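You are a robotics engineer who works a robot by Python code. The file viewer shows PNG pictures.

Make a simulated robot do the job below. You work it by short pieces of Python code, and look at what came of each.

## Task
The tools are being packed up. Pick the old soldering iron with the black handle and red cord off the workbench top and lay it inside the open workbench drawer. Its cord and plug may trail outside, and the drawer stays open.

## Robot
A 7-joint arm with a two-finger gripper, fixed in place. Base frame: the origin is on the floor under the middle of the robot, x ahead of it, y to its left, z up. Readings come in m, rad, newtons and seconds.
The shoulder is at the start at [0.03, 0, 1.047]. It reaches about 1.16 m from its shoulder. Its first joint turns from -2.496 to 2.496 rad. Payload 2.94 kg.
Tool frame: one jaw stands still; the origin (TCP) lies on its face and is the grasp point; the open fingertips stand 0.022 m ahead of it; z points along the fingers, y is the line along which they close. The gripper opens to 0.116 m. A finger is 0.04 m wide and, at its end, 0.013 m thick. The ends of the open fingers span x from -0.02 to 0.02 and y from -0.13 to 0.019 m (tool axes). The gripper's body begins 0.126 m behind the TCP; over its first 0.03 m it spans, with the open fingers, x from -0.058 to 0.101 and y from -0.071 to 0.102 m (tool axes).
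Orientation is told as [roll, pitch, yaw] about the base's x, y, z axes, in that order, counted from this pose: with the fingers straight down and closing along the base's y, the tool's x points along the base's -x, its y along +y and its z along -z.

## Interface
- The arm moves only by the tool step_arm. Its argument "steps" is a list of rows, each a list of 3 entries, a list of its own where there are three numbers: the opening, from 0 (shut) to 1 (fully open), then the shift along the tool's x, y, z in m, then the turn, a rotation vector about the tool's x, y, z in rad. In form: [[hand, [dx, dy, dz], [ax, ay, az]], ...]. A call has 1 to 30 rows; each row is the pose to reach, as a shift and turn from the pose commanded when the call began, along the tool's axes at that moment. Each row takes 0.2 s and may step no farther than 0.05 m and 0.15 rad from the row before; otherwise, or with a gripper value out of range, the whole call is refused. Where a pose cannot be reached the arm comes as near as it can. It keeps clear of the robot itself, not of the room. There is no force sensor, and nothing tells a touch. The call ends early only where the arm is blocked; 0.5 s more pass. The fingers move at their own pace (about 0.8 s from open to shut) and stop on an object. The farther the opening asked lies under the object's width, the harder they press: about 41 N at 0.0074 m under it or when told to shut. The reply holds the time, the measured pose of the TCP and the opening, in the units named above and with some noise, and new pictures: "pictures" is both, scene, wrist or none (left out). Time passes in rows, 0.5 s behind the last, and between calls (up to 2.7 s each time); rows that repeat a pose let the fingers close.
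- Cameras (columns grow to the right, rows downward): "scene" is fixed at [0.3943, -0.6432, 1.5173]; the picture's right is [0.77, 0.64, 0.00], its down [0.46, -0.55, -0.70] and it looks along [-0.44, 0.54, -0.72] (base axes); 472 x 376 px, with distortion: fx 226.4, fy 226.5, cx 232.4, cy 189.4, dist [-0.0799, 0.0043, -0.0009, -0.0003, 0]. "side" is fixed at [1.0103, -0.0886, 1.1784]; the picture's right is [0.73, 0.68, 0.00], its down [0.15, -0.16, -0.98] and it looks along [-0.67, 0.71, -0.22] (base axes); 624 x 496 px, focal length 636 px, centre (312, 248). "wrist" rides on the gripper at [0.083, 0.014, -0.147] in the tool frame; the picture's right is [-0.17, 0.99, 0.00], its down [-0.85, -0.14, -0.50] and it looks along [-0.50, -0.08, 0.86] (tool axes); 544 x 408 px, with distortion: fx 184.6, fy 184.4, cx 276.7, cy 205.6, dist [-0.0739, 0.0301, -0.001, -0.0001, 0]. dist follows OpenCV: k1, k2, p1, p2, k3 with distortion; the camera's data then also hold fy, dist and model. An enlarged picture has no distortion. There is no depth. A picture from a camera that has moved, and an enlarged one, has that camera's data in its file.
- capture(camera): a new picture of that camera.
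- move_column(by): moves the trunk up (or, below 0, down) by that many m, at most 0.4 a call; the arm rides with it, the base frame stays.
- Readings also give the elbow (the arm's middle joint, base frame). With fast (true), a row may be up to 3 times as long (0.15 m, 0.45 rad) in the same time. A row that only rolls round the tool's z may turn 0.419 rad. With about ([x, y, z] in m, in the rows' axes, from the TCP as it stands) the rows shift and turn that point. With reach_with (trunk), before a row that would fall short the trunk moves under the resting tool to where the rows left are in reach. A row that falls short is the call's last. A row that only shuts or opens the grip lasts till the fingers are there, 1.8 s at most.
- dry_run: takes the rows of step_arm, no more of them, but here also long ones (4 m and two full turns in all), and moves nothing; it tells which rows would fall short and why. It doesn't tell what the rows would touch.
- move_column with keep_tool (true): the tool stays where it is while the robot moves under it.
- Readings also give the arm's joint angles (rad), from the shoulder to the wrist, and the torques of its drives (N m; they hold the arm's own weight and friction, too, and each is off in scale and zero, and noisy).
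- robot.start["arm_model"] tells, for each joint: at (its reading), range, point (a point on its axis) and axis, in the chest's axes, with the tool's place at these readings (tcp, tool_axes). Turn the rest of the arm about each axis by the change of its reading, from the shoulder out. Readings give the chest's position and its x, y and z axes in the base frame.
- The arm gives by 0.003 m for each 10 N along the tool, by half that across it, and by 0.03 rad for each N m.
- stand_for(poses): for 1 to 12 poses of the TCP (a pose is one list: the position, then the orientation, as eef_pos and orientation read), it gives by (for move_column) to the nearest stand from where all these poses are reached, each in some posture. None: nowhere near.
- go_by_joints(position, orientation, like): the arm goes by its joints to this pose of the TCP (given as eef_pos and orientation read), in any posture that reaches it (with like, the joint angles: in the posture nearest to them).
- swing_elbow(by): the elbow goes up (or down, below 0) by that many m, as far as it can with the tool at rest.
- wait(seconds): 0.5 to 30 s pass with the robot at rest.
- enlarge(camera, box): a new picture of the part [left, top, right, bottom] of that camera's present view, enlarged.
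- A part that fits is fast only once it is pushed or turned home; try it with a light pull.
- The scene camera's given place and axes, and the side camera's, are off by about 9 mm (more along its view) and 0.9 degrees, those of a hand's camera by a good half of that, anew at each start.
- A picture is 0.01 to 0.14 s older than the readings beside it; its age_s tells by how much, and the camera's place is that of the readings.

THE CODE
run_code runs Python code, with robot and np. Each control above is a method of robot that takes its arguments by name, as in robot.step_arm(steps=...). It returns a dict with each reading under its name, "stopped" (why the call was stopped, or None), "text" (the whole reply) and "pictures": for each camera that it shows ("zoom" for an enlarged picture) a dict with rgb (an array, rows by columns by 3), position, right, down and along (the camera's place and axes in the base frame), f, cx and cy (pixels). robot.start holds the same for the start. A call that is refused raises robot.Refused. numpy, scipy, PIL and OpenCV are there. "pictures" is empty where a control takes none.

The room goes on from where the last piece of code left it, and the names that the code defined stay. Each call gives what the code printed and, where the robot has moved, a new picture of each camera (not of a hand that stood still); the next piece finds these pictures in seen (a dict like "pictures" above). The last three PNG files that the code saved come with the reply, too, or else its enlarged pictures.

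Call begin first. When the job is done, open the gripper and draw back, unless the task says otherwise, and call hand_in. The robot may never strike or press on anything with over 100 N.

Request:
begin()

```text
The code runs in /workdir/runs/start0.
time: 0.0
eef_pos: [0.2129, 0.4168, 1.0972]
orientation: [0.0, 0.002, 0.001]
opening: 0.1162
joint angles: [-1.07, 0.108, -0.096, 0.422, 0.202, 0.375, 1.045]
joint torques: [0.68, -14.77, 1.36, -4.43, -0.16, 0.1, -0.04]
elbow: [0.1154, 0.2534, 1.5296]
trunk travel left (down, up): [-0.225, 0.265]
chest position: [0.0005, 0.001, 1.129]
chest axes: [[1.0, 0.0, -0.0007], [0.0, 1.0, -0.0015], [0.0007, 0.0015, 1.0]]
at 0 s; pictures: scene, wrist, side
```

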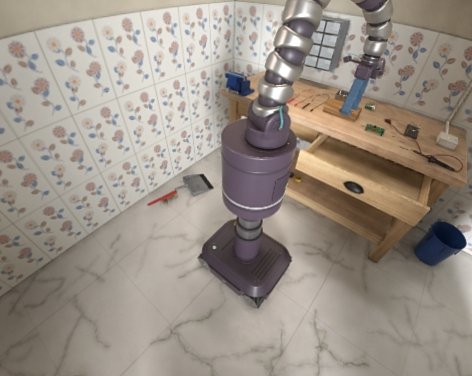

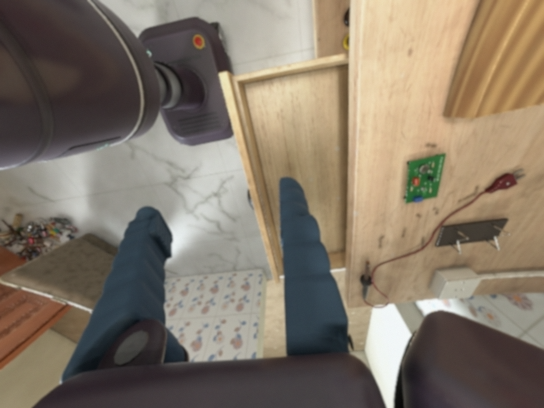

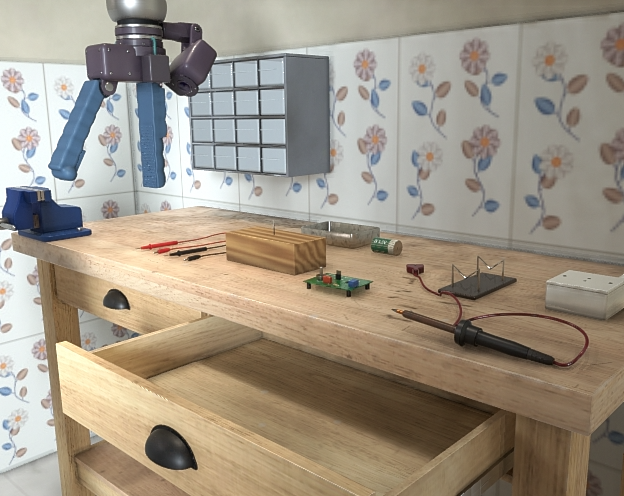

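```python
print(robot.start.keys())
print(robot.start['text'])
print(robot.start['arm_model'])
for k,v in robot.start['pictures'].items():
    print(k,{a:b for a,b in v.items() if a!='rgb'})
z1=robot.enlarge(camera='side',box=[380,240,620,400])
z2=robot.enlarge(camera='scene',box=[280,60,472,250])
z3=robot.enlarge(camera='wrist',box=[320,150,540,340])
```

```text
dict_keys(['stopped', 'text', 'time', 'eef_pos', 'orientation', 'opening', 'joint angles', 'joint torques', 'elbow', 'trunk travel left (down, up)', 'chest position', 'chest axes', 'pictures', 'arm_model'])
time: 0.0
eef_pos: [0.2129, 0.4168, 1.0972]
orientation: [0.0, 0.002, 0.001]
opening: 0.1162
joint angles: [-1.07, 0.108, -0.096, 0.422, 0.202, 0.375, 1.045]
joint torques: [0.68, -14.77, 1.36, -4.43, -0.16, 0.1, -0.04]
elbow: [0.1154, 0.2534, 1.5296]
trunk travel left (down, up): [-0.225, 0.265]
chest position: [0.0005, 0.001, 1.129]
chest axes: [[1.0, 0.0, -0.0007], [0.0, 1.0, -0.0015], [0.0007, 0.0015, 1.0]]
{'at': [-1.06971, 0.10856, -0.09599, 0.42254, 0.20176, 0.37577, 1.04493], 'range': [[-2.46091, 2.46091], [-0.41888, 0.64577], [-0.62832, 0.62832], [-0.29671, 0.64577], [-2.86234, 2.86234], [-0.68068, 0.68068], [-3.00197, 3.00197]], 'point': [[0.0293, -0.0016, -0.084], [0.0397, 0.0175, 0.1354], [0.0548, 0.0586, 0.2644], [0.117, 0.2501, 0.4008], [0.148, 0.3034, 0.3717], [0.2117, 0.4131, 0.2326], [0.2117, 0.4133, 0.1726]], 'axis': [[0.0007, 0.0015, -1.0], [-2.6313, 1.4409, 0.0003], [0.9105, 1.6629, -0.6369], [-3.5608, 1.6726, -0.7234], [0.4541, 0.782, -0.427], [-2.5941, 1.5069, 0.001], [0.0009, 0.0022, -1.0]], 'slides': [False, False, False, False, False, False, False], 'tcp': [0.2119, 0.4137, -0.0304], 'tool_axes': [[-1.0, 0.0003, -0.0009], [0.0003, 1.0, 0.0022], [0.0009, 0.0022, -1.0]]}
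scene {'position': array([ 0.3943, -0.6432,  1.5173]), 'right': array([0.7715, 0.6362, 0.    ]), 'down': array([ 0.456 , -0.5529, -0.6974]), 'along': array([-0.4437,  0.5381, -0.7167]), 'f': 226.4, 'cx': 232.4, 'cy': 189.4, 'fy': 226.5, 'dist': array([-0.0799,  0.0043, -0.0009, -0.0003,  0.    ]), 'model': 'radial', 'age_s': 0.022}
wrist {'position': array([0.1309, 0.431 , 1.2453]), 'right': array([ 1.650e-01,  9.863e-01, -9.000e-04]), 'down': array([ 0.8524, -0.1423,  0.5031]), 'along': array([ 0.4961, -0.0838, -0.8643]), 'f': 184.6, 'cx': 276.7, 'cy': 205.6, 'fy': 184.4, 'dist': array([-0.0739,  0.0301, -0.001 , -0.0001,  0.    ]), 'model': 'radial', 'age_s': 0.026}
side {'position': array([ 1.0103, -0.0886,  1.1784]), 'right': array([0.7299, 0.6835, 0.    ]), 'down': array([ 0.1486, -0.1587, -0.9761]), 'along': array([-0.6672,  0.7125, -0.2174]), 'f': 636.5, 'cx': 312.0, 'cy': 248.0, 'age_s': 0.022}
at 0 s; pictures: 002_zoom.png, 003_zoom.png, 004_zoom.png
```

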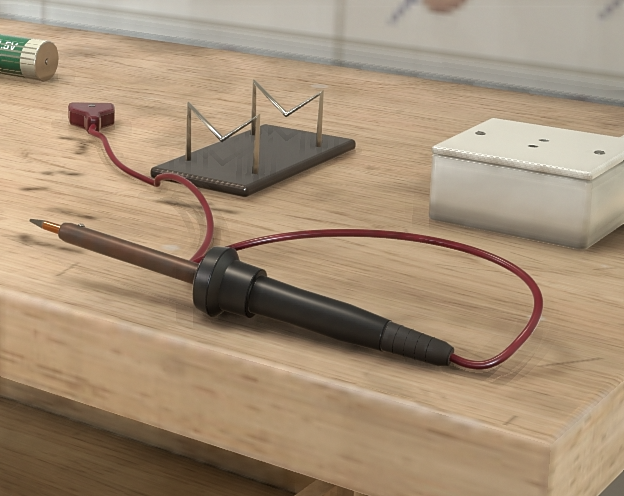

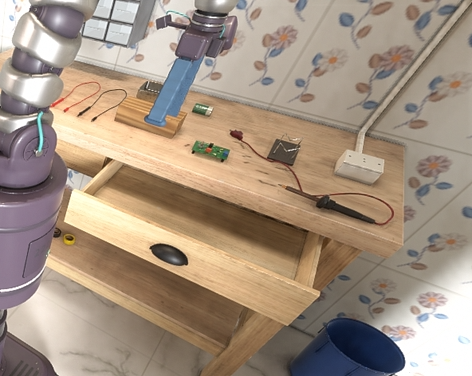

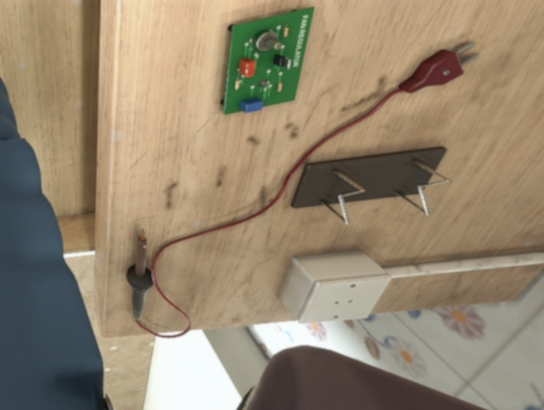

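```python
import cv2
from PIL import Image
from scipy.spatial.transform import Rotation as Rot
np.set_printoptions(precision=4,suppress=True)
def ray(p,u,v):
    fx=p['f']; fy=p.get('fy',fx)
    if p.get('dist') is not None:
        K=np.array([[fx,0,p['cx']],[0,fy,p['cy']],[0,0,1.]])
        x,y=cv2.undistortPointsIter(np.array([[[u,v]]],float),K,np.array(p['dist'],float),None,None,(3,100,1e-9))[0,0]
    else:
        x=(u-p['cx'])/fx; y=(v-p['cy'])/fy
    d=x*np.array(p['right'])+y*np.array(p['down'])+np.array(p['along'])
    return np.array(p['position'],float),d/np.linalg.norm(d)
def tri(*obs):
    A=np.zeros((3,3));b=np.zeros(3);rs=[]
    for p,u,v in obs:
        o,d=ray(p,u,v);M=np.eye(3)-np.outer(d,d);A+=M;b+=M@o;rs.append((o,M))
    X=np.linalg.solve(A,b)
    return X,np.array([np.linalg.norm(M@(X-o)) for o,M in rs])
def onz(p,u,v,z):
    o,d=ray(p,u,v);return o+d*(z-o[2])/d[2]
def proj(p,X):
    X=np.array(X,float)-p['position']
    x,y,z=X@p['right'],X@p['down'],X@p['along']
    x/=z;y/=z
    if p.get('dist') is not None:
        k1,k2,p1,p2,k3=p['dist'];r2=x*x+y*y;s=1+k1*r2+k2*r2*r2+k3*r2**3
        x,y=x*s+2*p1*x*y+p2*(r2+2*x*x),y*s+p1*(r2+2*y*y)+2*p2*x*y
    return np.array([p['cx']+p['f']*x,p['cy']+p.get('fy',p['f'])*y])
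S0=robot.start['pictures']
Z1,Z2,Z3=[z['pictures']['zoom'] for z in (z1,z2,z3)]
print('tip',tri((Z1,30,221),(Z3,141,229)))
print('collar',tri((Z1,215,281),(Z3,139,277),(Z2,323,202)))
print('end',tri((Z1,450,355),(Z3,137,318),(Z2,374,222)))
print('plug',tri((Z1,92,112),(Z3,440,68),(Z2,236,134)))
print('bench corner',tri((Z1,553,444),(Z3,103,337),(Z2,402,247)))
print('stand corner',tri((Z1,152,172),(Z3,305,163)), tri((Z1,246,187),(Z3,292,207)),tri((Z1,354,142),(Z3,440,195)))
print('drawer front left top',tri((S0['side'],57,343),(S0['wrist'],219,72),(Z2,72,190)))
print('drawer front right top',tri((S0['wrist'],274,281),(Z2,319,294)))
```

```text
tip (array([0.517 , 0.6023, 0.9061]), array([0.0031, 0.0031]))
collar (array([0.6217, 0.6109, 0.892 ]), array([0.0017, 0.0079, 0.0091]))
end (array([0.7364, 0.6209, 0.8813]), array([0.0029, 0.0084, 0.011 ]))
plug (array([0.3562, 0.8941, 0.8785]), array([0.0026, 0.0083, 0.0107]))
bench corner (array([0.7998, 0.5739, 0.8713]), array([0.006 , 0.0081, 0.0136]))
stand corner (array([0.4681, 0.8   , 0.88  ]), array([0.0019, 0.0019])) (array([0.5349, 0.7999, 0.8841]), array([0.0021, 0.0021])) (array([0.5317, 0.9588, 0.8868]), array([0.0092, 0.0092]))
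drawer front left top (array([0.0577, 0.3298, 0.813 ]), array([0.0042, 0.0052, 0.0075]))
drawer front right top (array([0.6813, 0.328 , 0.8171]), array([0.0016, 0.0016]))
at 0 s; pictures: none, as the robot has not moved
```

```python
R0=np.diag([-1.,1,-1])
def Rof(o): return Rot.from_euler('xyz',o).as_matrix()@R0
def oof(R): return Rot.from_matrix(R@R0).as_euler('xyz')
cmd={'p':np.array(robot.start['eef_pos']),'R':Rof([0,0,0]),'g':1.0}
def mkrows(wps,step=0.03,astep=0.1):
    # wps: list of (p,R,g)
    rows=[];p0,Rc=cmd['p'],cmd['R'];pp,Rp,gp=p0,Rc,cmd['g']
    for p,R,g in wps:
        p=np.array(p,float);rv=Rot.from_matrix(Rp.T@R).as_rotvec()
        n=max(1,int(np.ceil(np.linalg.norm(p-pp)/step)),int(np.ceil(np.linalg.norm(rv)/astep)))
        for i in range(1,n+1):
            t=i/n;pi=pp+(p-pp)*t;Ri=Rp@Rot.from_rotvec(rv*t).as_matrix()
            rows.append([float(gp+(g-gp)*t),(Rc.T@(pi-p0)).tolist(),Rot.from_matrix(Rc.T@Ri).as_rotvec().tolist()])
        pp,Rp,gp=p,R,g
    return rows
def show(r):
    print('t',r['time'],'pos',r['eef_pos'],'ori',r['orientation'],'open',r['opening'],'stopped',r['stopped']);print('  q',r['joint angles'],'tq',r['joint torques'],'elbow',r['elbow'],'trunk',r['trunk travel left (down, up)'])
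def move(p,o=None,g=None,step=0.03,astep=0.1,dry=False,**kw):
    R=cmd['R'] if o is None else (Rof(o) if np.shape(o)==(3,) else o)
    g=cmd['g'] if g is None else g
    rows=mkrows([(p,R,g)],step,astep)
    if dry:
        r=robot.dry_run(steps=rows);print(r['text']);return r
    r=robot.step_arm(steps=rows,**kw)
    if r['stopped'] or np.linalg.norm(np.array(r['eef_pos'])-p)>0.008:
        print('!!',r['text'])
        cmd.update(p=np.array(r['eef_pos']),R=Rof(r['orientation']),g=g)
    else: cmd.update(p=np.array(p,float),R=R,g=g)
    show(r);return r
move([0.55,0.58,1.10],dry=True)
print(robot.stand_for(poses=[[0.67,0.615,0.9,0,0,0],[0.67,0.615,1.05,0,0,0],[0.5,0.45,0.74,0,0,0],[0.5,0.45,1.0,0,0,0]])['text'])
```

```text
would fall short: row 10, 11, 12, 13 (row 10: joint 6 at its end (1 is at the shoulder); short by 0.008 m and 0.0 rad; no clear posture reaches the last pose from here; it does with the tool turned by [0.192, -0.192, 0.0] rad about the base axes; with reach_with the robot looks for a place from which the rows are in reach)
by: None
at 0 s; pictures: scene, wrist, side
```

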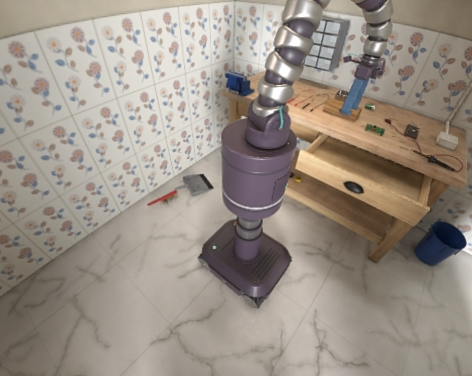

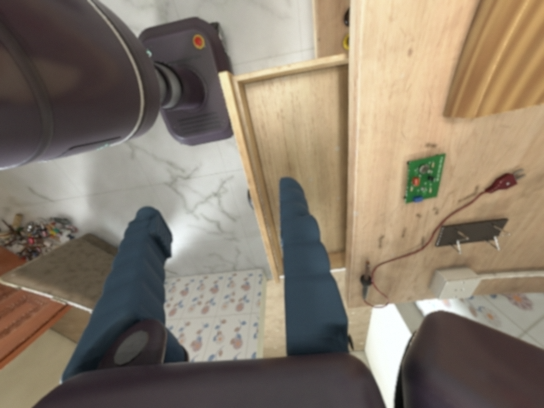

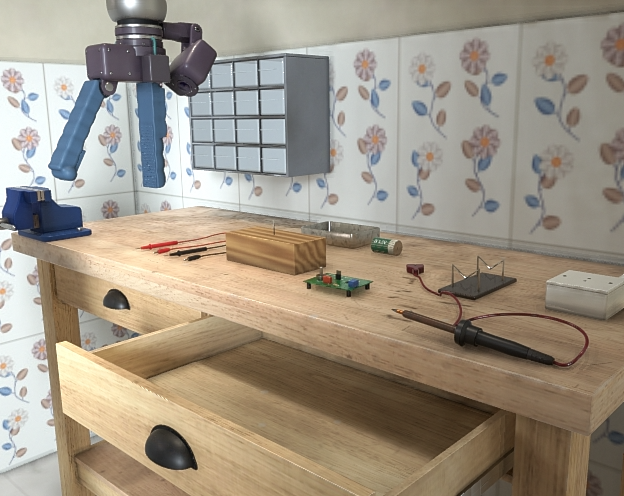

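```python
import time
def sf(*poses):
    r=robot.stand_for(poses=[list(map(float,p)) for p in poses]);return r['text']
for P in [[0.67,0.615,0.9,0,0,0],[0.67,0.615,1.0,0,0,0],[0.5,0.45,0.74,0,0,0],[0.5,0.45,1.0,0,0,0],
          [0.67,0.615,0.9,0,-0.3,0],[0.67,0.615,0.9,0.2,-0.3,0],[0.67,0.615,0.9,0,-0.5,0],[0.67,0.615,0.9,0.3,-0.5,0],[0.5,0.45,0.74,0,-0.3,0],[0.5,0.45,0.74,0,-0.5,0]]:
    print(P,sf(P))
```

```text
[0.67, 0.615, 0.9, 0, 0, 0] by: None
[0.67, 0.615, 1.0, 0, 0, 0] by: None
[0.5, 0.45, 0.74, 0, 0, 0] by: 0.0
[0.5, 0.45, 1.0, 0, 0, 0] by: 0.0
[0.67, 0.615, 0.9, 0, -0.3, 0] by: None
[0.67, 0.615, 0.9, 0.2, -0.3, 0] by: None
[0.67, 0.615, 0.9, 0, -0.5, 0] by: None
[0.67, 0.615, 0.9, 0.3, -0.5, 0] by: 0.0
[0.5, 0.45, 0.74, 0, -0.3, 0] by: 0.0
[0.5, 0.45, 0.74, 0, -0.5, 0] by: 0.0
at 0 s; pictures: scene, wrist, side
```

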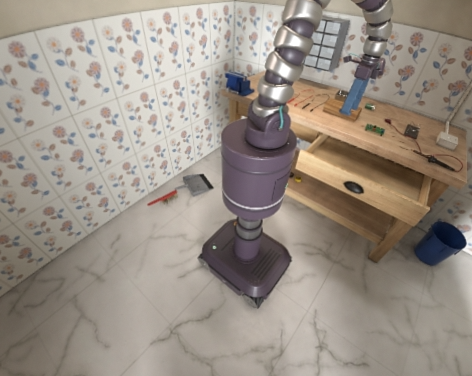

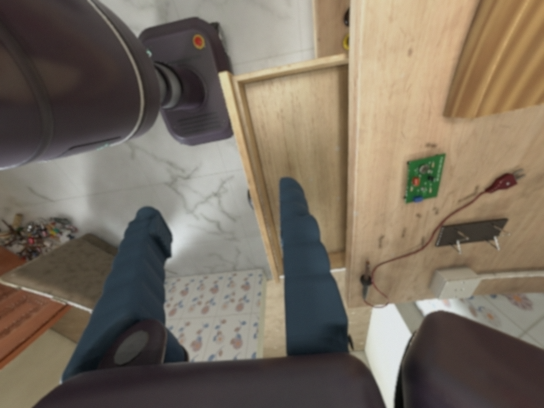

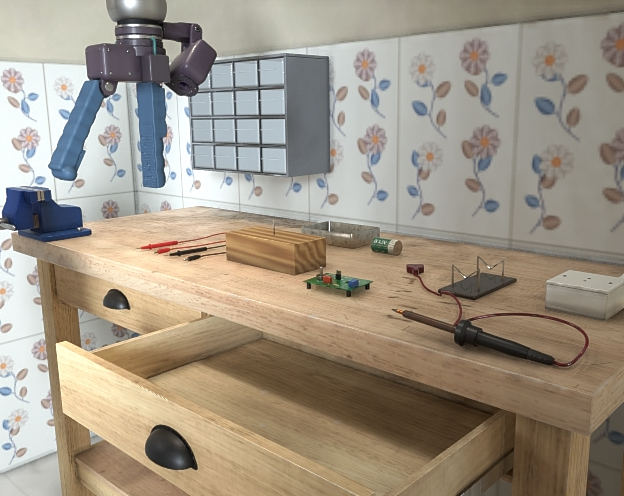

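```python
from scipy.optimize import least_squares
AM=robot.start['arm_model']
at=np.array(AM['at']);rg=np.array(AM['range']);PT=np.array(AM['point']);AX=np.array(AM['axis'])
TA=np.array(AM['tool_axes']).T
CH=np.array(robot.start['chest position'])
def fk(q,h=0,pts=False):
    R=np.eye(3);t=np.zeros(3);P=[]
    for i in range(7):
        P.append(R@PT[i]+t+CH+[0,0,h])
        Ri=Rot.from_rotvec(AX[i]*(q[i]-at[i])).as_matrix()
        t=t+R@(PT[i]-Ri@PT[i]);R=R@Ri
    p=R@np.array(AM['tcp'])+t+CH+[0,0,h]
    return (p,R@TA,np.array(P)) if pts else (p,R@TA)
def ik(p,R,h=0,q0=None,freeh=False):
    q0=at if q0 is None else q0
    def f(x):
        pp,RR=fk(x[:7],x[7] if freeh else h)
        return np.r_[pp-p,0.3*Rot.from_matrix(R.T@RR).as_rotvec(),1e-4*(x[:7]-q0),1e-4*(x[7]-h)]
    s=least_squares(f,np.r_[np.clip(q0,rg[:,0]+1e-4,rg[:,1]-1e-4),h],bounds=(np.r_[rg[:,0],-0.225],np.r_[rg[:,1],0.265]),max_nfev=60)
    return s.x,np.linalg.norm(s.fun[:3]),np.linalg.norm(s.fun[3:6])/0.3
for ro in [0,0.1,0.2,0.3]:
  for pi in [-0.3,-0.45,-0.6,-0.75]:
    x,e,a=ik(np.array([0.66,0.62,0.9]),Rof([ro,pi,0]),freeh=True)
    print(ro,pi,x.round(2),round(e,4),round(a,3))
```

```text
0 -0.3 [-0.79  0.39 -0.04  0.03 -0.19  0.45  0.83 -0.14] 0.1195 0.306
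0 -0.45 [-0.82  0.39 -0.05  0.03 -0.3   0.43  0.87 -0.15] 0.1071 0.267
0 -0.6 [-0.85  0.39 -0.06  0.04 -0.42  0.41  0.92 -0.17] 0.0957 0.232
0 -0.75 [-0.88  0.39 -0.07  0.04 -0.55  0.4   0.99 -0.19] 0.0857 0.203
0.1 -0.3 [-0.78  0.39 -0.03  0.03 -0.12  0.44  0.8  -0.14] 0.1098 0.273
0.1 -0.45 [-0.8   0.39 -0.04  0.03 -0.23  0.42  0.84 -0.16] 0.097 0.233
0.1 -0.6 [-0.83  0.39 -0.05  0.03 -0.35  0.4   0.89 -0.17] 0.0852 0.198
0.1 -0.75 [-0.86  0.39 -0.06  0.04 -0.49  0.38  0.94 -0.2 ] 0.0747 0.169
0.2 -0.3 [-0.76  0.39 -0.03  0.03 -0.05  0.42  0.77 -0.15] 0.1005 0.243
0.2 -0.45 [-0.78  0.39 -0.04  0.03 -0.16  0.4   0.8  -0.16] 0.0874 0.203
0.2 -0.6 [-0.81  0.39 -0.05  0.03 -0.28  0.38  0.84 -0.18] 0.0751 0.167
0.2 -0.75 [-0.84  0.39 -0.06  0.04 -0.42  0.36  0.89 -0.2 ] 0.0641 0.137
0.3 -0.3 [-0.74  0.39 -0.02  0.03  0.03  0.41  0.73 -0.15] 0.0917 0.216
0.3 -0.45 [-0.76  0.39 -0.03  0.03 -0.08  0.39  0.75 -0.16] 0.0783 0.175
0.3 -0.6 [-0.79  0.39 -0.04  0.03 -0.2   0.36  0.78 -0.18] 0.0657 0.139
0.3 -0.75 [-0.82  0.39 -0.05  0.03 -0.33  0.34  0.83 -0.2 ] 0.0542 0.109
at 0 s; pictures: none, as the robot has not moved
```

```python
t0=time.time()
for ro in [0,0.1,0.2,0.3,0.4]:
  out=[]
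  for pi in [-0.2,-0.35,-0.5,-0.65,-0.8]:
    out.append(sf([0.665,0.62,0.9,ro,pi,0]))
  print(ro,out)
print(time.time()-t0)
```

```text
0 ['by: None', 'by: None', 'by: None', 'by: None', 'by: None']
0.1 ['by: None', 'by: None', 'by: None', 'by: None', 'by: 0.0']
0.2 ['by: None', 'by: None', 'by: None', 'by: 0.0', 'by: 0.0']
0.3 ['by: None', 'by: None', 'by: 0.0', 'by: 0.0', 'by: 0.0']
0.4 ['by: None', 'by: None', 'by: 0.0', 'by: 0.0', 'by: 0.0']
3.8191463947296143
at 0 s; pictures: scene, wrist, side
```

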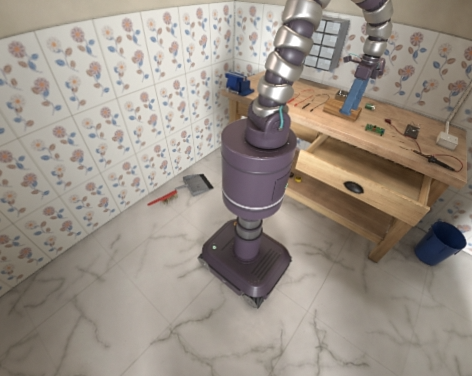

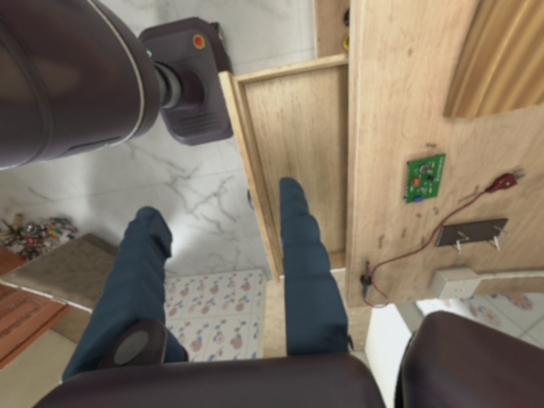

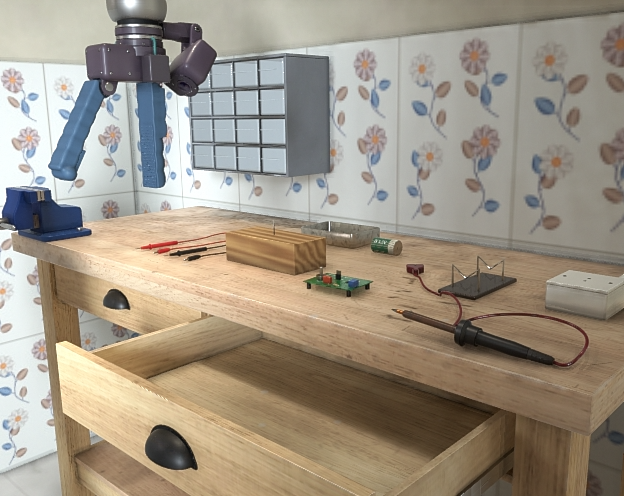

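```python
V={}
r=move([0.45,0.50,1.05],[0,0,0],step=0.025)
robot.wait(seconds=0.5)
V['a']=robot.capture(camera='wrist')
print(V['a'].keys())
print({a:b for a,b in V['a']['pictures']['wrist'].items() if a!='rgb'})
za=robot.enlarge(camera='wrist',box=[290,130,490,280])
```

```text
t 3.3 pos [0.4495, 0.5005, 1.0512] ori [-0.002, 0.003, 0.001] open 0.1162 stopped None
  q [-0.822, 0.328, -0.035, 0.155, 0.038, 0.51, 0.878] tq [-0.15, -21.25, 0.06, -5.16, -0.06, -0.01, -0.02] elbow [0.3057, 0.3298, 1.4174] trunk [-0.225, 0.265]
dict_keys(['stopped', 'text', 'taken', 'pictures'])
{'position': array([0.3669, 0.5142, 1.1991]), 'right': array([ 0.1675,  0.9858, -0.0021]), 'down': array([ 0.8531, -0.1439,  0.5016]), 'along': array([ 0.4941, -0.0859, -0.8651]), 'f': 184.6, 'cx': 276.7, 'cy': 205.6, 'fy': 184.4, 'dist': array([-0.0739,  0.0301, -0.001 , -0.0001,  0.    ]), 'model': 'radial', 'age_s': 0.034}
at 4 s; pictures: scene, wrist, side, 048_zoom.png
```

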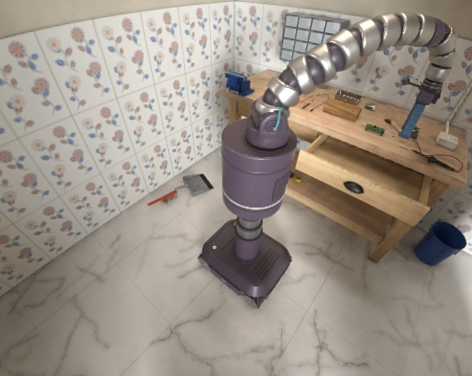

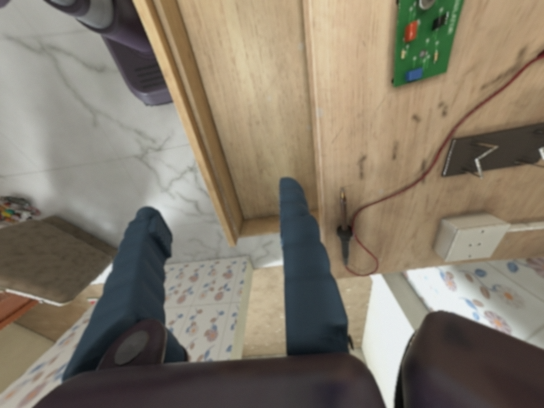

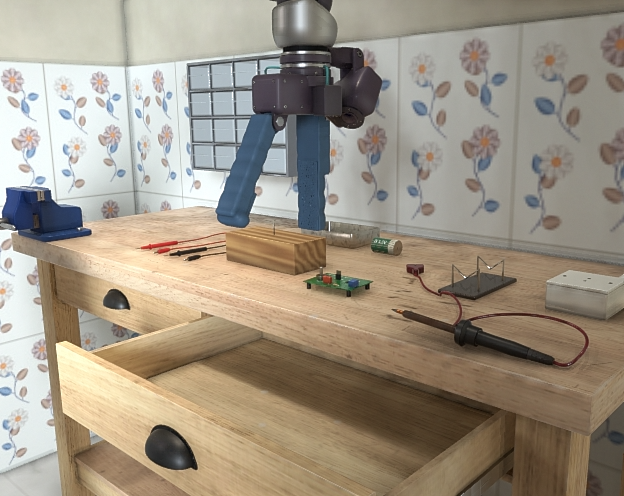

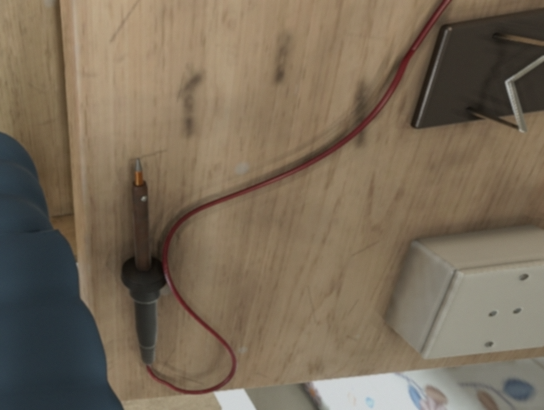

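```python
Za=za['pictures']['zoom']; Wa=V['a']['pictures']['wrist']
def Rg(psi,p,r,flip=np.pi):
    return Rot.from_euler('z',psi).as_matrix()@Rot.from_euler('y',p).as_matrix()@Rot.from_euler('x',r).as_matrix()@Rot.from_euler('z',flip).as_matrix()@R0
r=move([0.45,0.50,1.05],[0,0,np.pi/2],astep=0.12)
robot.wait(seconds=0.5)
Wb=robot.capture(camera='wrist')['pictures']['wrist']
Image.fromarray(Wb['rgb']).save('wb.png')
r=move([0.45,0.50,1.05],[0,0,np.pi-0.001],astep=0.12)
robot.wait(seconds=0.5)
Wc=robot.capture(camera='wrist')['pictures']['wrist']
move([0.62,0.60,1.02],Rg(0.085,-0.6,0.25),dry=True)
```

```text
t 7.8 pos [0.4499, 0.4988, 1.0531] ori [0.001, 0.001, 1.57] open 0.1162 stopped None
  q [-0.688, 0.33, -0.124, 0.148, 0.138, 0.517, -0.675] tq [-0.24, -21.14, 2.11, -5.37, -0.22, 0.05, -0.01] elbow [0.3113, 0.3229, 1.4146] trunk [-0.225, 0.265]
t 11.5 pos [0.4496, 0.4991, 1.053] ori [0.003, 0.001, 3.139] open 0.1162 stopped None
  q [-0.548, 0.333, -0.218, 0.131, 0.227, 0.525, -2.217] tq [0.79, -21.28, 3.77, -5.15, -0.06, -0.15, 0.02] elbow [0.3099, 0.3223, 1.4134] trunk [-0.225, 0.265]
every row is in reach
at 12 s; pictures: scene, wrist, side, wb.png
```

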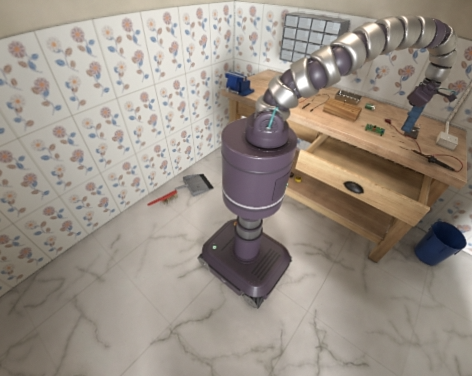

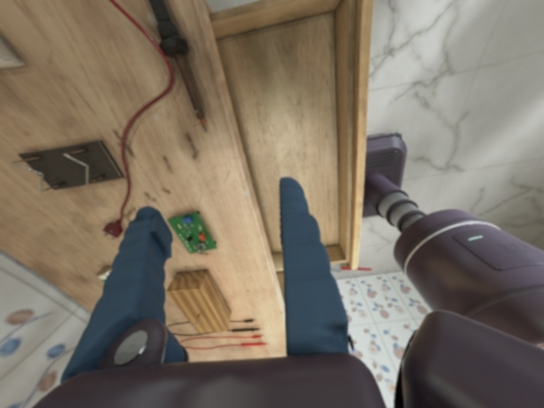

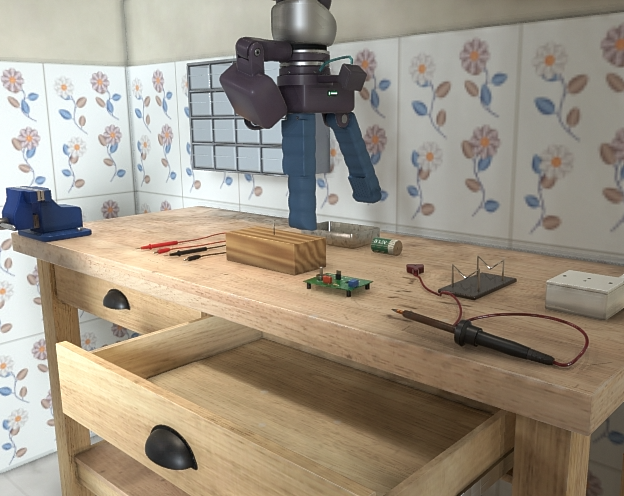

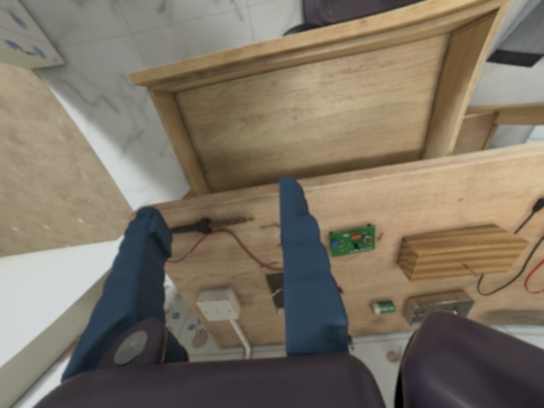

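```python
zc=robot.enlarge(camera='wrist',box=[110,0,270,140])['pictures']['zoom']
r=move([0.62,0.60,1.00],Rg(0.085,-0.6,0.22),step=0.02,astep=0.06)
robot.wait(seconds=0.5)
Wd=robot.capture(camera='wrist')['pictures']['wrist']
zd=robot.enlarge(camera='wrist',box=[130,70,370,250])['pictures']['zoom']
```

```text
t 14.7 pos [0.6179, 0.5993, 1.0039] ori [-0.215, 0.599, -3.057] open 0.1162 stopped None
  q [-0.469, 0.4, -0.302, 0.133, -0.206, 0.279, -2.1] tq [0.39, -22.58, 2.56, -7.08, -0.95, -0.42, 0.03] elbow [0.329, 0.3429, 1.3231] trunk [-0.225, 0.265]
at 15 s; pictures: scene, wrist, side, 058_zoom.png, 062_zoom.png
```

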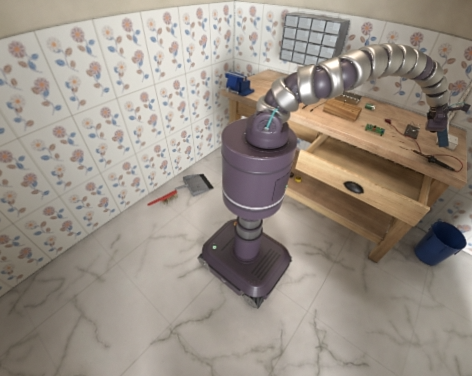

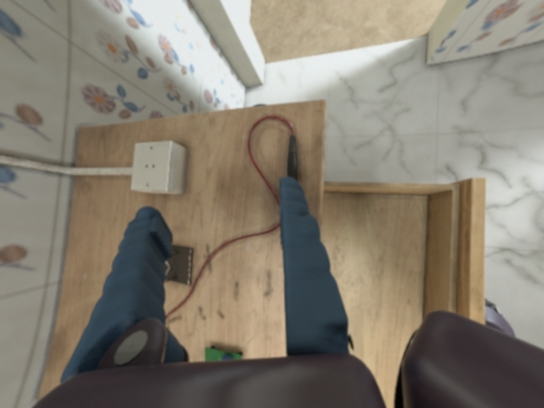

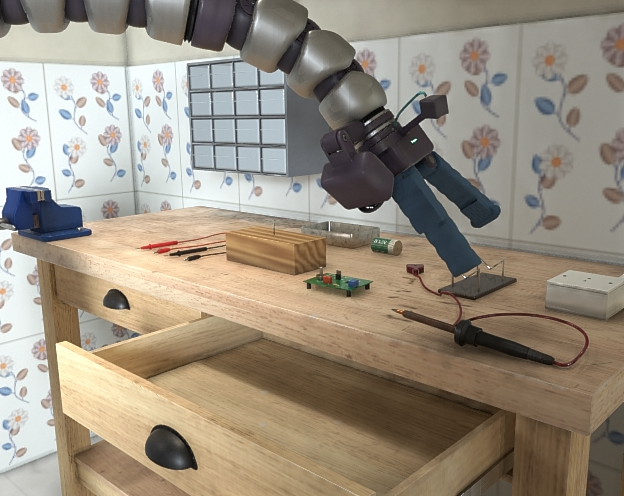

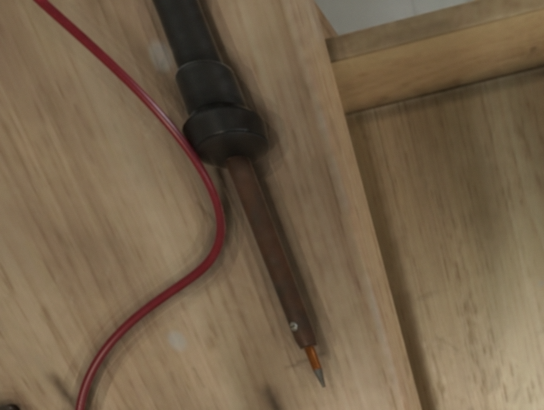

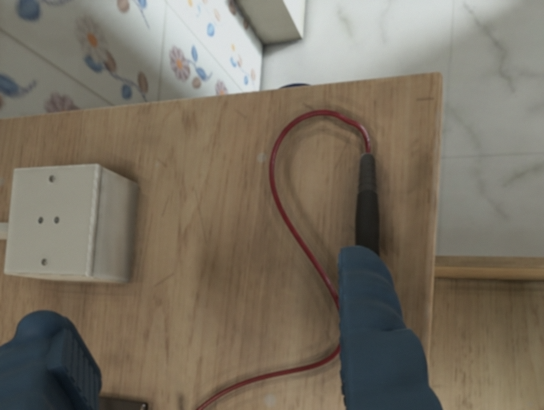

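```python
r=move([0.62,0.555,0.97],step=0.02)
r=robot.wait(seconds=0.5);show(r)
We=robot.capture(camera='wrist')['pictures']['wrist']
ze=robot.enlarge(camera='wrist',box=[130,70,370,280])['pictures']['zoom']
ze1=robot.enlarge(camera='wrist',box=[190,85,320,185])['pictures']['zoom']
ze2=robot.enlarge(camera='wrist',box=[180,180,320,310])['pictures']['zoom']
```

```text
t 16.3 pos [0.6188, 0.5524, 0.9738] ori [-0.222, 0.603, -3.057] open 0.1162 stopped None
  q [-0.447, 0.36, -0.311, 0.22, -0.141, 0.19, -2.108] tq [0.57, -22.19, 3.91, -4.81, -0.7, -0.93, -0.04] elbow [0.3222, 0.3263, 1.3319] trunk [-0.225, 0.265]
t 16.8 pos [0.619, 0.5535, 0.9723] ori [-0.216, 0.598, -3.058] open 0.1162 stopped None
  q [-0.447, 0.36, -0.311, 0.22, -0.143, 0.192, -2.11] tq [0.27, -21.58, 3.39, -5.82, -0.7, -0.62, 0.03] elbow [0.3222, 0.3263, 1.3319] trunk [-0.225, 0.265]
at 17 s; pictures: scene, wrist, side, 067_zoom.png, 068_zoom.png, 069_zoom.png
```

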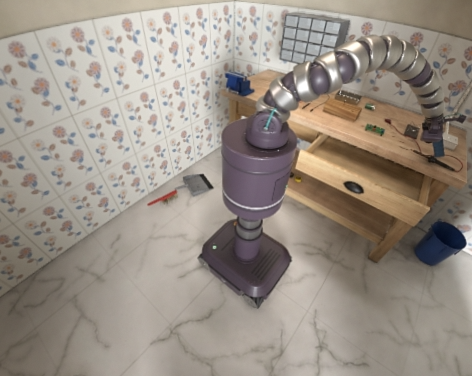

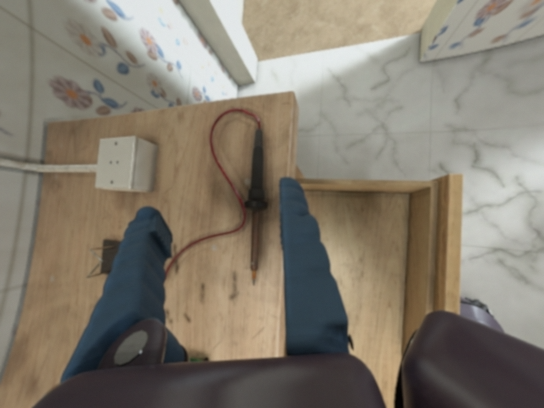

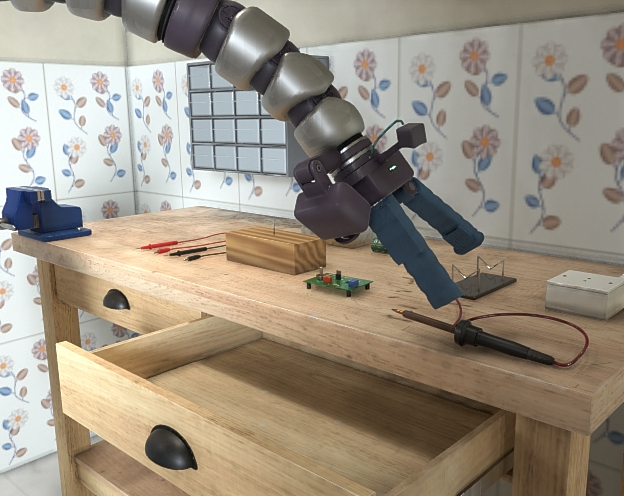

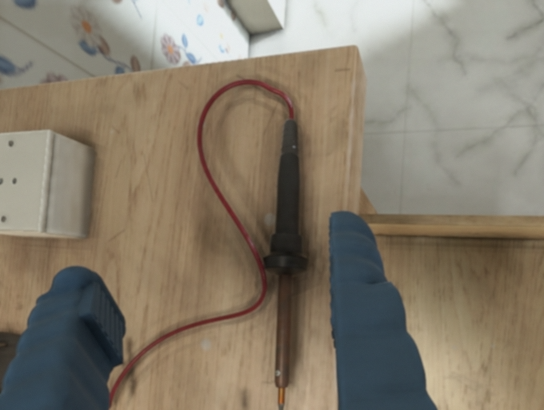

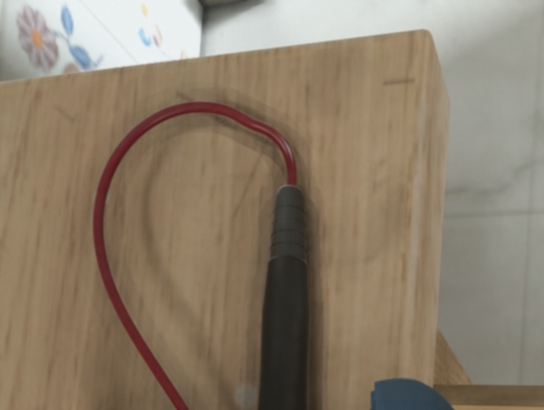

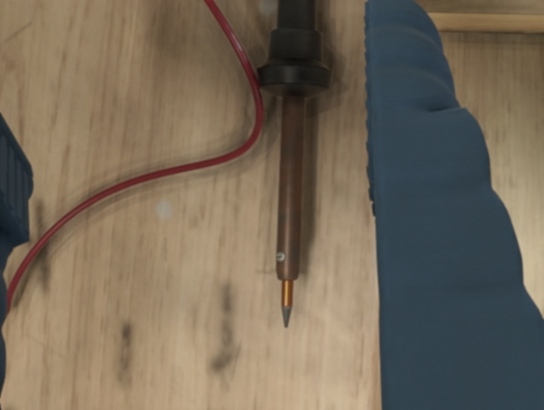

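```python
views={'Z1':(Z1,'side',None),'side':(S0['side'],'side',None),'Z3':(Z3,'w','0'),'W0':(S0['wrist'],'w','0'),'Za':(Za,'w','a'),'Wa':(Wa,'w','a'),'Wb':(Wb,'w','b'),'Wc':(Wc,'w','c'),'zc':(zc,'w','c'),'zd':(zd,'w','d'),'Wd':(Wd,'w','d'),'We':(We,'w','e'),'ze':(ze,'w','e'),'ze1':(ze1,'w','e'),'ze2':(ze2,'w','e')}
base={'0':S0['wrist'],'a':Wa,'b':Wb,'c':Wc,'d':Wd,'e':We}
F={
'tip':dict(Z1=(30,221),Z3=(141,229),Za=(138,158),zc=(324,386),ze2=(286,327),Wb=(254,218)),
'spot1':dict(Z1=(171,249),Za=(241,167),zc=(177,341),zd=(270,401),ze2=(164,210)),
'spot2':dict(zc=(158,55),ze=(269,220),ze1=(245,395)),
'end':dict(Z1=(452,355),zd=(367,154),ze1=(290,186),Za=(148,362)),
'corner':dict(Z1=(553,444),zd=(440,73),ze1=(428,30)),
'screw':dict(Za=(143,198),zc=(294,326),ze2=(280,257),Z1=(80,226)),
'h1':dict(zd=(44,262),Za=(523,276),Z1=(480,133)),
'h2':dict(zd=(40,220),Za=(517,311),Z1=(544,140)),
'h3':dict(zd=(56,220),Za=(492,314),Z1=(532,146)),
'h4':dict(zd=(52,178),Za=(488,344),Z1=(600,152)),
'collar':dict(Z1=(215,281),Za=(144,274),zc=(224,131),ze2=(294,77)),
'dr_FR_floor':dict(Wb=(175,94),Wc=(334,12),Wd=(428,196),We=(409,194)),
'dr_FL_floor':dict(Wb=(450,33),W0=(244,83)),
'dr_FR_top':dict(Wb=(129,74),Wd=(485,178),We=(462,175),Wa=(231,246),W0=(274,281)),
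'dr_FL_top':dict(side=(57,343),W0=(219,72),Wc=(358,269)),
}
def axes(p): return np.array([p['right'],p['down'],p['along']]).T
def adj(p,kind,b,cal,pv=None):
    q=dict(p)
    if kind=='side':
        A=axes(S0['side']);c=cal[6:12]
    else:
        A=axes(b);c=cal[:6]
    dR=Rot.from_rotvec(A@c[3:]).as_matrix();dp=A@c[:3]
    if pv is not None:
        dR=Rot.from_rotvec(pv[3:]).as_matrix()@dR;dp=dp+pv[:3]
    q['position']=p['position']+dp
    for k in('right','down','along'):q[k]=dR@p[k]
    return q
def BA():
    names=list(F);bk=list(base)
    X0=np.array([tri(*[(views[v][0],*uv) for v,uv in F[n].items()])[0] for n in names])
    nb=len(bk)
    def unpack(x):
        cal=x[:12];pv=x[12:12+6*nb].reshape(nb,6);X=x[12+6*nb:].reshape(-1,3)
        vv={k:adj(p,kind,base.get(b),cal,None if b is None else pv[bk.index(b)]) for k,(p,kind,b) in views.items()}
        return cal,pv,X,vv
    def f(x):
        cal,pv,X,vv=unpack(x);res=[]
        for n,Xi in zip(names,X):
            for v,uv in F[n].items(): res+=list((proj(vv[v],Xi)-uv)/(3 if n.startswith('dr') else 2))
        res+=list(cal/np.r_[[.003]*3,[.006]*3,[.007]*3,[.01]*3]);res+=list((pv/np.r_[[.0007]*3,[.002]*3]).ravel())
        return np.array(res)
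    s=least_squares(f,np.r_[np.zeros(12+6*nb),X0.ravel()],loss='soft_l1',x_scale=0.01)
    cal,pv,X,vv=unpack(s.x)
    print('cal',cal)
    for n,Xi in zip(names,X): print(n,Xi,{v:(proj(vv[v],Xi)-uv).round(0).tolist() for v,uv in F[n].items()})
    return cal,dict(zip(names,X)),vv
cal,PX,VV=BA()
```

```text
cal [-0.003  -0.0011 -0.0013  0.0007 -0.0053  0.0002  0.0002  0.0001 -0.0021
  0.007  -0.0009  0.0135]
tip [0.5141 0.5995 0.9084] {'Z1': [-1.0, -0.0], 'Z3': [1.0, -1.0], 'Za': [-1.0, 0.0], 'zc': [-0.0, -1.0], 'ze2': [-0.0, 0.0], 'Wb': [1.0, 0.0]}
spot1 [0.5493 0.6842 0.8788] {'Z1': [-1.0, 0.0], 'Za': [1.0, -0.0], 'zc': [0.0, -1.0], 'zd': [-1.0, 0.0], 'ze2': [0.0, -0.0]}
spot2 [0.6587 0.6339 0.878 ] {'zc': [0.0, -0.0], 'ze': [0.0, -1.0], 'ze1': [-0.0, 0.0]}
end [0.7372 0.6169 0.8873] {'Z1': [1.0, -0.0], 'zd': [1.0, 0.0], 'ze1': [0.0, 1.0], 'Za': [-0.0, 0.0]}
corner [0.7982 0.5696 0.879 ] {'Z1': [-2.0, 1.0], 'zd': [0.0, -0.0], 'ze1': [-1.0, -1.0]}
screw [0.5439 0.6031 0.9109] {'Za': [0.0, -0.0], 'zc': [-1.0, -1.0], 'ze2': [1.0, 1.0], 'Z1': [0.0, 0.0]}
h1 [0.6463 0.8677 0.9251] {'zd': [-0.0, 0.0], 'Za': [0.0, 0.0], 'Z1': [-0.0, 0.0]}
h2 [0.6805 0.8758 0.9253] {'zd': [-0.0, -0.0], 'Za': [-0.0, -0.0], 'Z1': [0.0, -0.0]}
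h3 [0.6802 0.8583 0.9255] {'zd': [0.0, -0.0], 'Za': [-0.0, -0.0], 'Z1': [0.0, -1.0]}
h4 [0.7144 0.8671 0.9256] {'zd': [-0.0, 0.0], 'Za': [0.0, 0.0], 'Z1': [-0.0, 0.0]}
collar [0.6226 0.608  0.8982] {'Z1': [4.0, -1.0], 'Za': [-1.0, 1.0], 'zc': [1.0, 1.0], 'ze2': [0.0, -0.0]}
dr_FR_floor [0.6663 0.3544 0.7222] {'Wb': [-1.0, -1.0], 'Wc': [-1.0, -0.0], 'Wd': [-1.0, 1.0], 'We': [0.0, 0.0]}
dr_FL_floor [0.0767 0.3542 0.7173] {'Wb': [-0.0, -0.0], 'W0': [0.0, -0.0]}
dr_FR_top [0.6856 0.324  0.8203] {'Wb': [-1.0, -1.0], 'Wd': [-1.0, 1.0], 'We': [-0.0, -0.0], 'Wa': [-1.0, -0.0], 'W0': [1.0, 2.0]}
dr_FL_top [0.0623 0.3271 0.8258] {'side': [-1.0, -0.0], 'W0': [0.0, 1.0], 'Wc': [-1.0, 0.0]}
at 17 s; pictures: none, as the robot has not moved
```

```python
def C(p,b=None,kind='w'): return adj(p,kind,b if b is not None else p,cal)
for a,b in [((262,380),(309,380)),((268,260),(307,260))]:
    A=onz(VV['ze1'],*a,0.893);B=onz(VV['ze1'],*b,0.893);print('handle',A,B,np.linalg.norm(A-B))
for a,b,z in [((257,75),(331,75),0.898),((269,40),(321,40),0.897),((277,10),(317,10),0.895)]:
    A=onz(VV['ze2'],*a,z);B=onz(VV['ze2'],*b,z);print('collar',A,B,np.linalg.norm(A-B))
cordpx=[(291,120),(288,100),(272,89),(245,82),(220,92),(204,115),(200,145),(209,175),(228,208),(250,242),(263,272),(263,295),(245,312),(210,320),(170,333),(135,358),(112,395)]
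for z in (0.882,0.90): print(np.array([onz(VV['ze'],*uv,z)[:2] for uv in cordpx]).T)
print('bench edge',onz(VV['Wb'],300,180,0.8785),onz(VV['Wb'],500,148,0.8785),onz(VV['Wc'],210,20,0.8785),onz(VV['Wc'],262,225,0.8785))
print('stand',[onz(VV['Za'],*uv,0.885) for uv in [(442,25),(413,125)]])
cp=[(400,90),(350,122),(310,152),(285,183),(265,210),(215,228),(165,245)]
print(np.array([onz(VV['Z3'],*uv,0.882)[:2] for uv in cp]).T)
print('pcb',[onz(VV['Z3'],*uv,0.89) for uv in [(224,113),(295,100),(313,8),(232,25)]])
for pit,rol in [(-0.6,0.22),(-0.7,0.2),(-0.7,0.15),(-0.6,0.3),(-0.65,0.25)]:
    print(pit,rol);move([0.672,0.602,0.905],Rg(0.078,pit,rol),dry=True,step=0.01)
```

```text
handle [0.662  0.6202 0.893 ] [0.6623 0.6017 0.893 ] 0.0184945338509108
handle [0.7071 0.6212 0.893 ] [0.7065 0.6057 0.893 ] 0.015521433188643517
collar [0.6224 0.6269 0.898 ] [0.6243 0.5903 0.898 ] 0.03663076028464301
collar [0.6392 0.6225 0.897 ] [0.6401 0.5966 0.897 ] 0.025916590194839405
collar [0.6538 0.6204 0.895 ] [0.6542 0.6003 0.895 ] 0.020129365139407614
[[0.7395 0.7565 0.767  0.7754 0.7687 0.7492 0.7224 0.6955 0.6667 0.6385
  0.6144 0.5958 0.5806 0.5708 0.5556 0.5292 0.4926]
 [0.6188 0.6227 0.6378 0.6636 0.6875 0.7019 0.7036 0.692  0.6708 0.6477
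  0.634  0.6325 0.6476 0.68   0.7191 0.7544 0.7768]]
[[0.7308 0.7465 0.7563 0.7641 0.7579 0.7398 0.7149 0.6898 0.6631 0.6368
  0.6144 0.5971 0.583  0.5739 0.5597 0.5352 0.5011]
 [0.6111 0.6147 0.6287 0.6527 0.6749 0.6883 0.6899 0.6792 0.6594 0.638
  0.6252 0.6238 0.6379 0.6679 0.7043 0.7372 0.758 ]]
bench edge [0.4186 0.5496 0.8785] [0.0627 0.5487 0.8785] [0.6441 0.5572 0.8785] [0.3099 0.5598 0.8785]
stand [array([0.466 , 0.7917, 0.885 ]), array([0.5325, 0.793 , 0.885 ])]
[[0.38   0.4135 0.4493 0.4934 0.5362 0.5593 0.5819]
 [0.8644 0.8265 0.7951 0.779  0.7656 0.7084 0.6468]]
pcb [array([0.3732, 0.6816, 0.89  ]), array([0.3691, 0.7518, 0.89  ]), array([0.2706, 0.7414, 0.89  ]), array([0.2749, 0.6711, 0.89  ])]
-0.6 0.22
every row is in reach
-0.7 0.2
every row is in reach
-0.7 0.15
every row is in reach
-0.6 0.3
every row is in reach
-0.65 0.25
every row is in reach
at 17 s; pictures: scene, wrist, side
```

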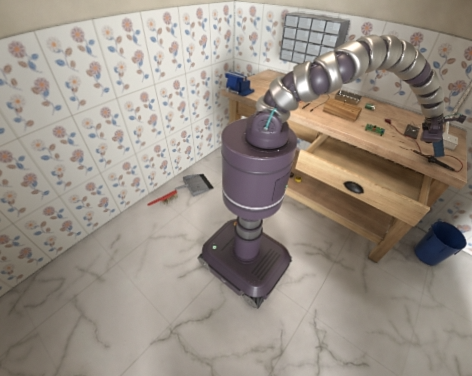

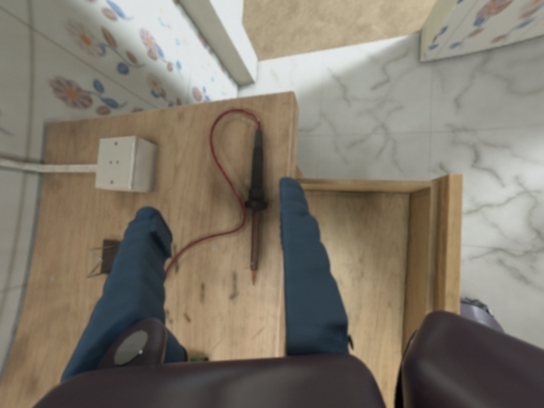

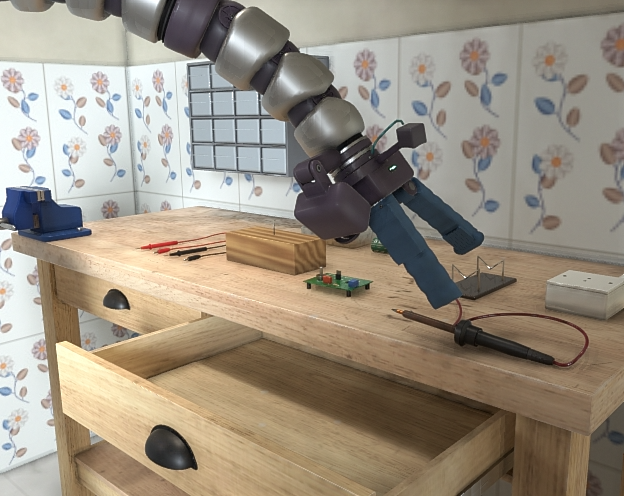

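```python
ia=PX['end']-PX['tip'];ia/=np.linalg.norm(ia);print(ia)
def Riron(a,p,r):
    # a: iron axis (tip->end); roll r about it, then pitch p about closing axis
    yv=np.cross([0,0,1],a);yv/=np.linalg.norm(yv);zv=np.cross(a,yv)
    B=np.array([a,yv,zv]).T
    return B@Rot.from_euler('x',r).as_matrix()@Rot.from_euler('y',p).as_matrix()@Rot.from_euler('z',np.pi).as_matrix()@R0
def lowest(R): return min((R@np.array([x,y,0.022]))[2] for x in(-.02,.02) for y in (0,0.013))
for p_,r_ in [(-0.6,0.2),(-0.6,0.3),(-0.65,0.2),(-0.65,0.25),(-0.7,0.15),(-0.7,0.2),(-0.7,0.25),(-0.75,0.15),(-0.8,0.1)]:
    R=Riron(ia,p_,r_);print(p_,r_,R[:,2],lowest(R),end=' ');move([0.672,0.598,0.908],R,dry=True,step=0.01)
```

```text
[ 0.9925  0.0775 -0.0941]
-0.6 0.2 [ 0.4718  0.2013 -0.8584] -0.030921988049024126 every row is in reach
-0.6 0.3 [ 0.4675  0.2811 -0.8381] -0.031450387397300335 every row is in reach
-0.65 0.2 [ 0.5152  0.1988 -0.8337] -0.03122425147630719 every row is in reach
-0.65 0.25 [ 0.513   0.2376 -0.8249] -0.031526097250973655 every row is in reach
-0.7 0.15 [ 0.5596  0.1583 -0.8135] -0.03107520245778235 every row is in reach
-0.7 0.2 [ 0.5573  0.1959 -0.8069] -0.03145489729923526 every row is in reach
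-0.7 0.25 [ 0.5552  0.2331 -0.7984] -0.03175570689597716 every row is in reach
-0.75 0.15 [ 0.6002  0.1565 -0.7844] -0.03123381925340594 every row is in reach
-0.8 0.1 [ 0.6416  0.1198 -0.7577] -0.03086134618745476 every row is in reach
at 17 s; pictures: scene, wrist, side
```

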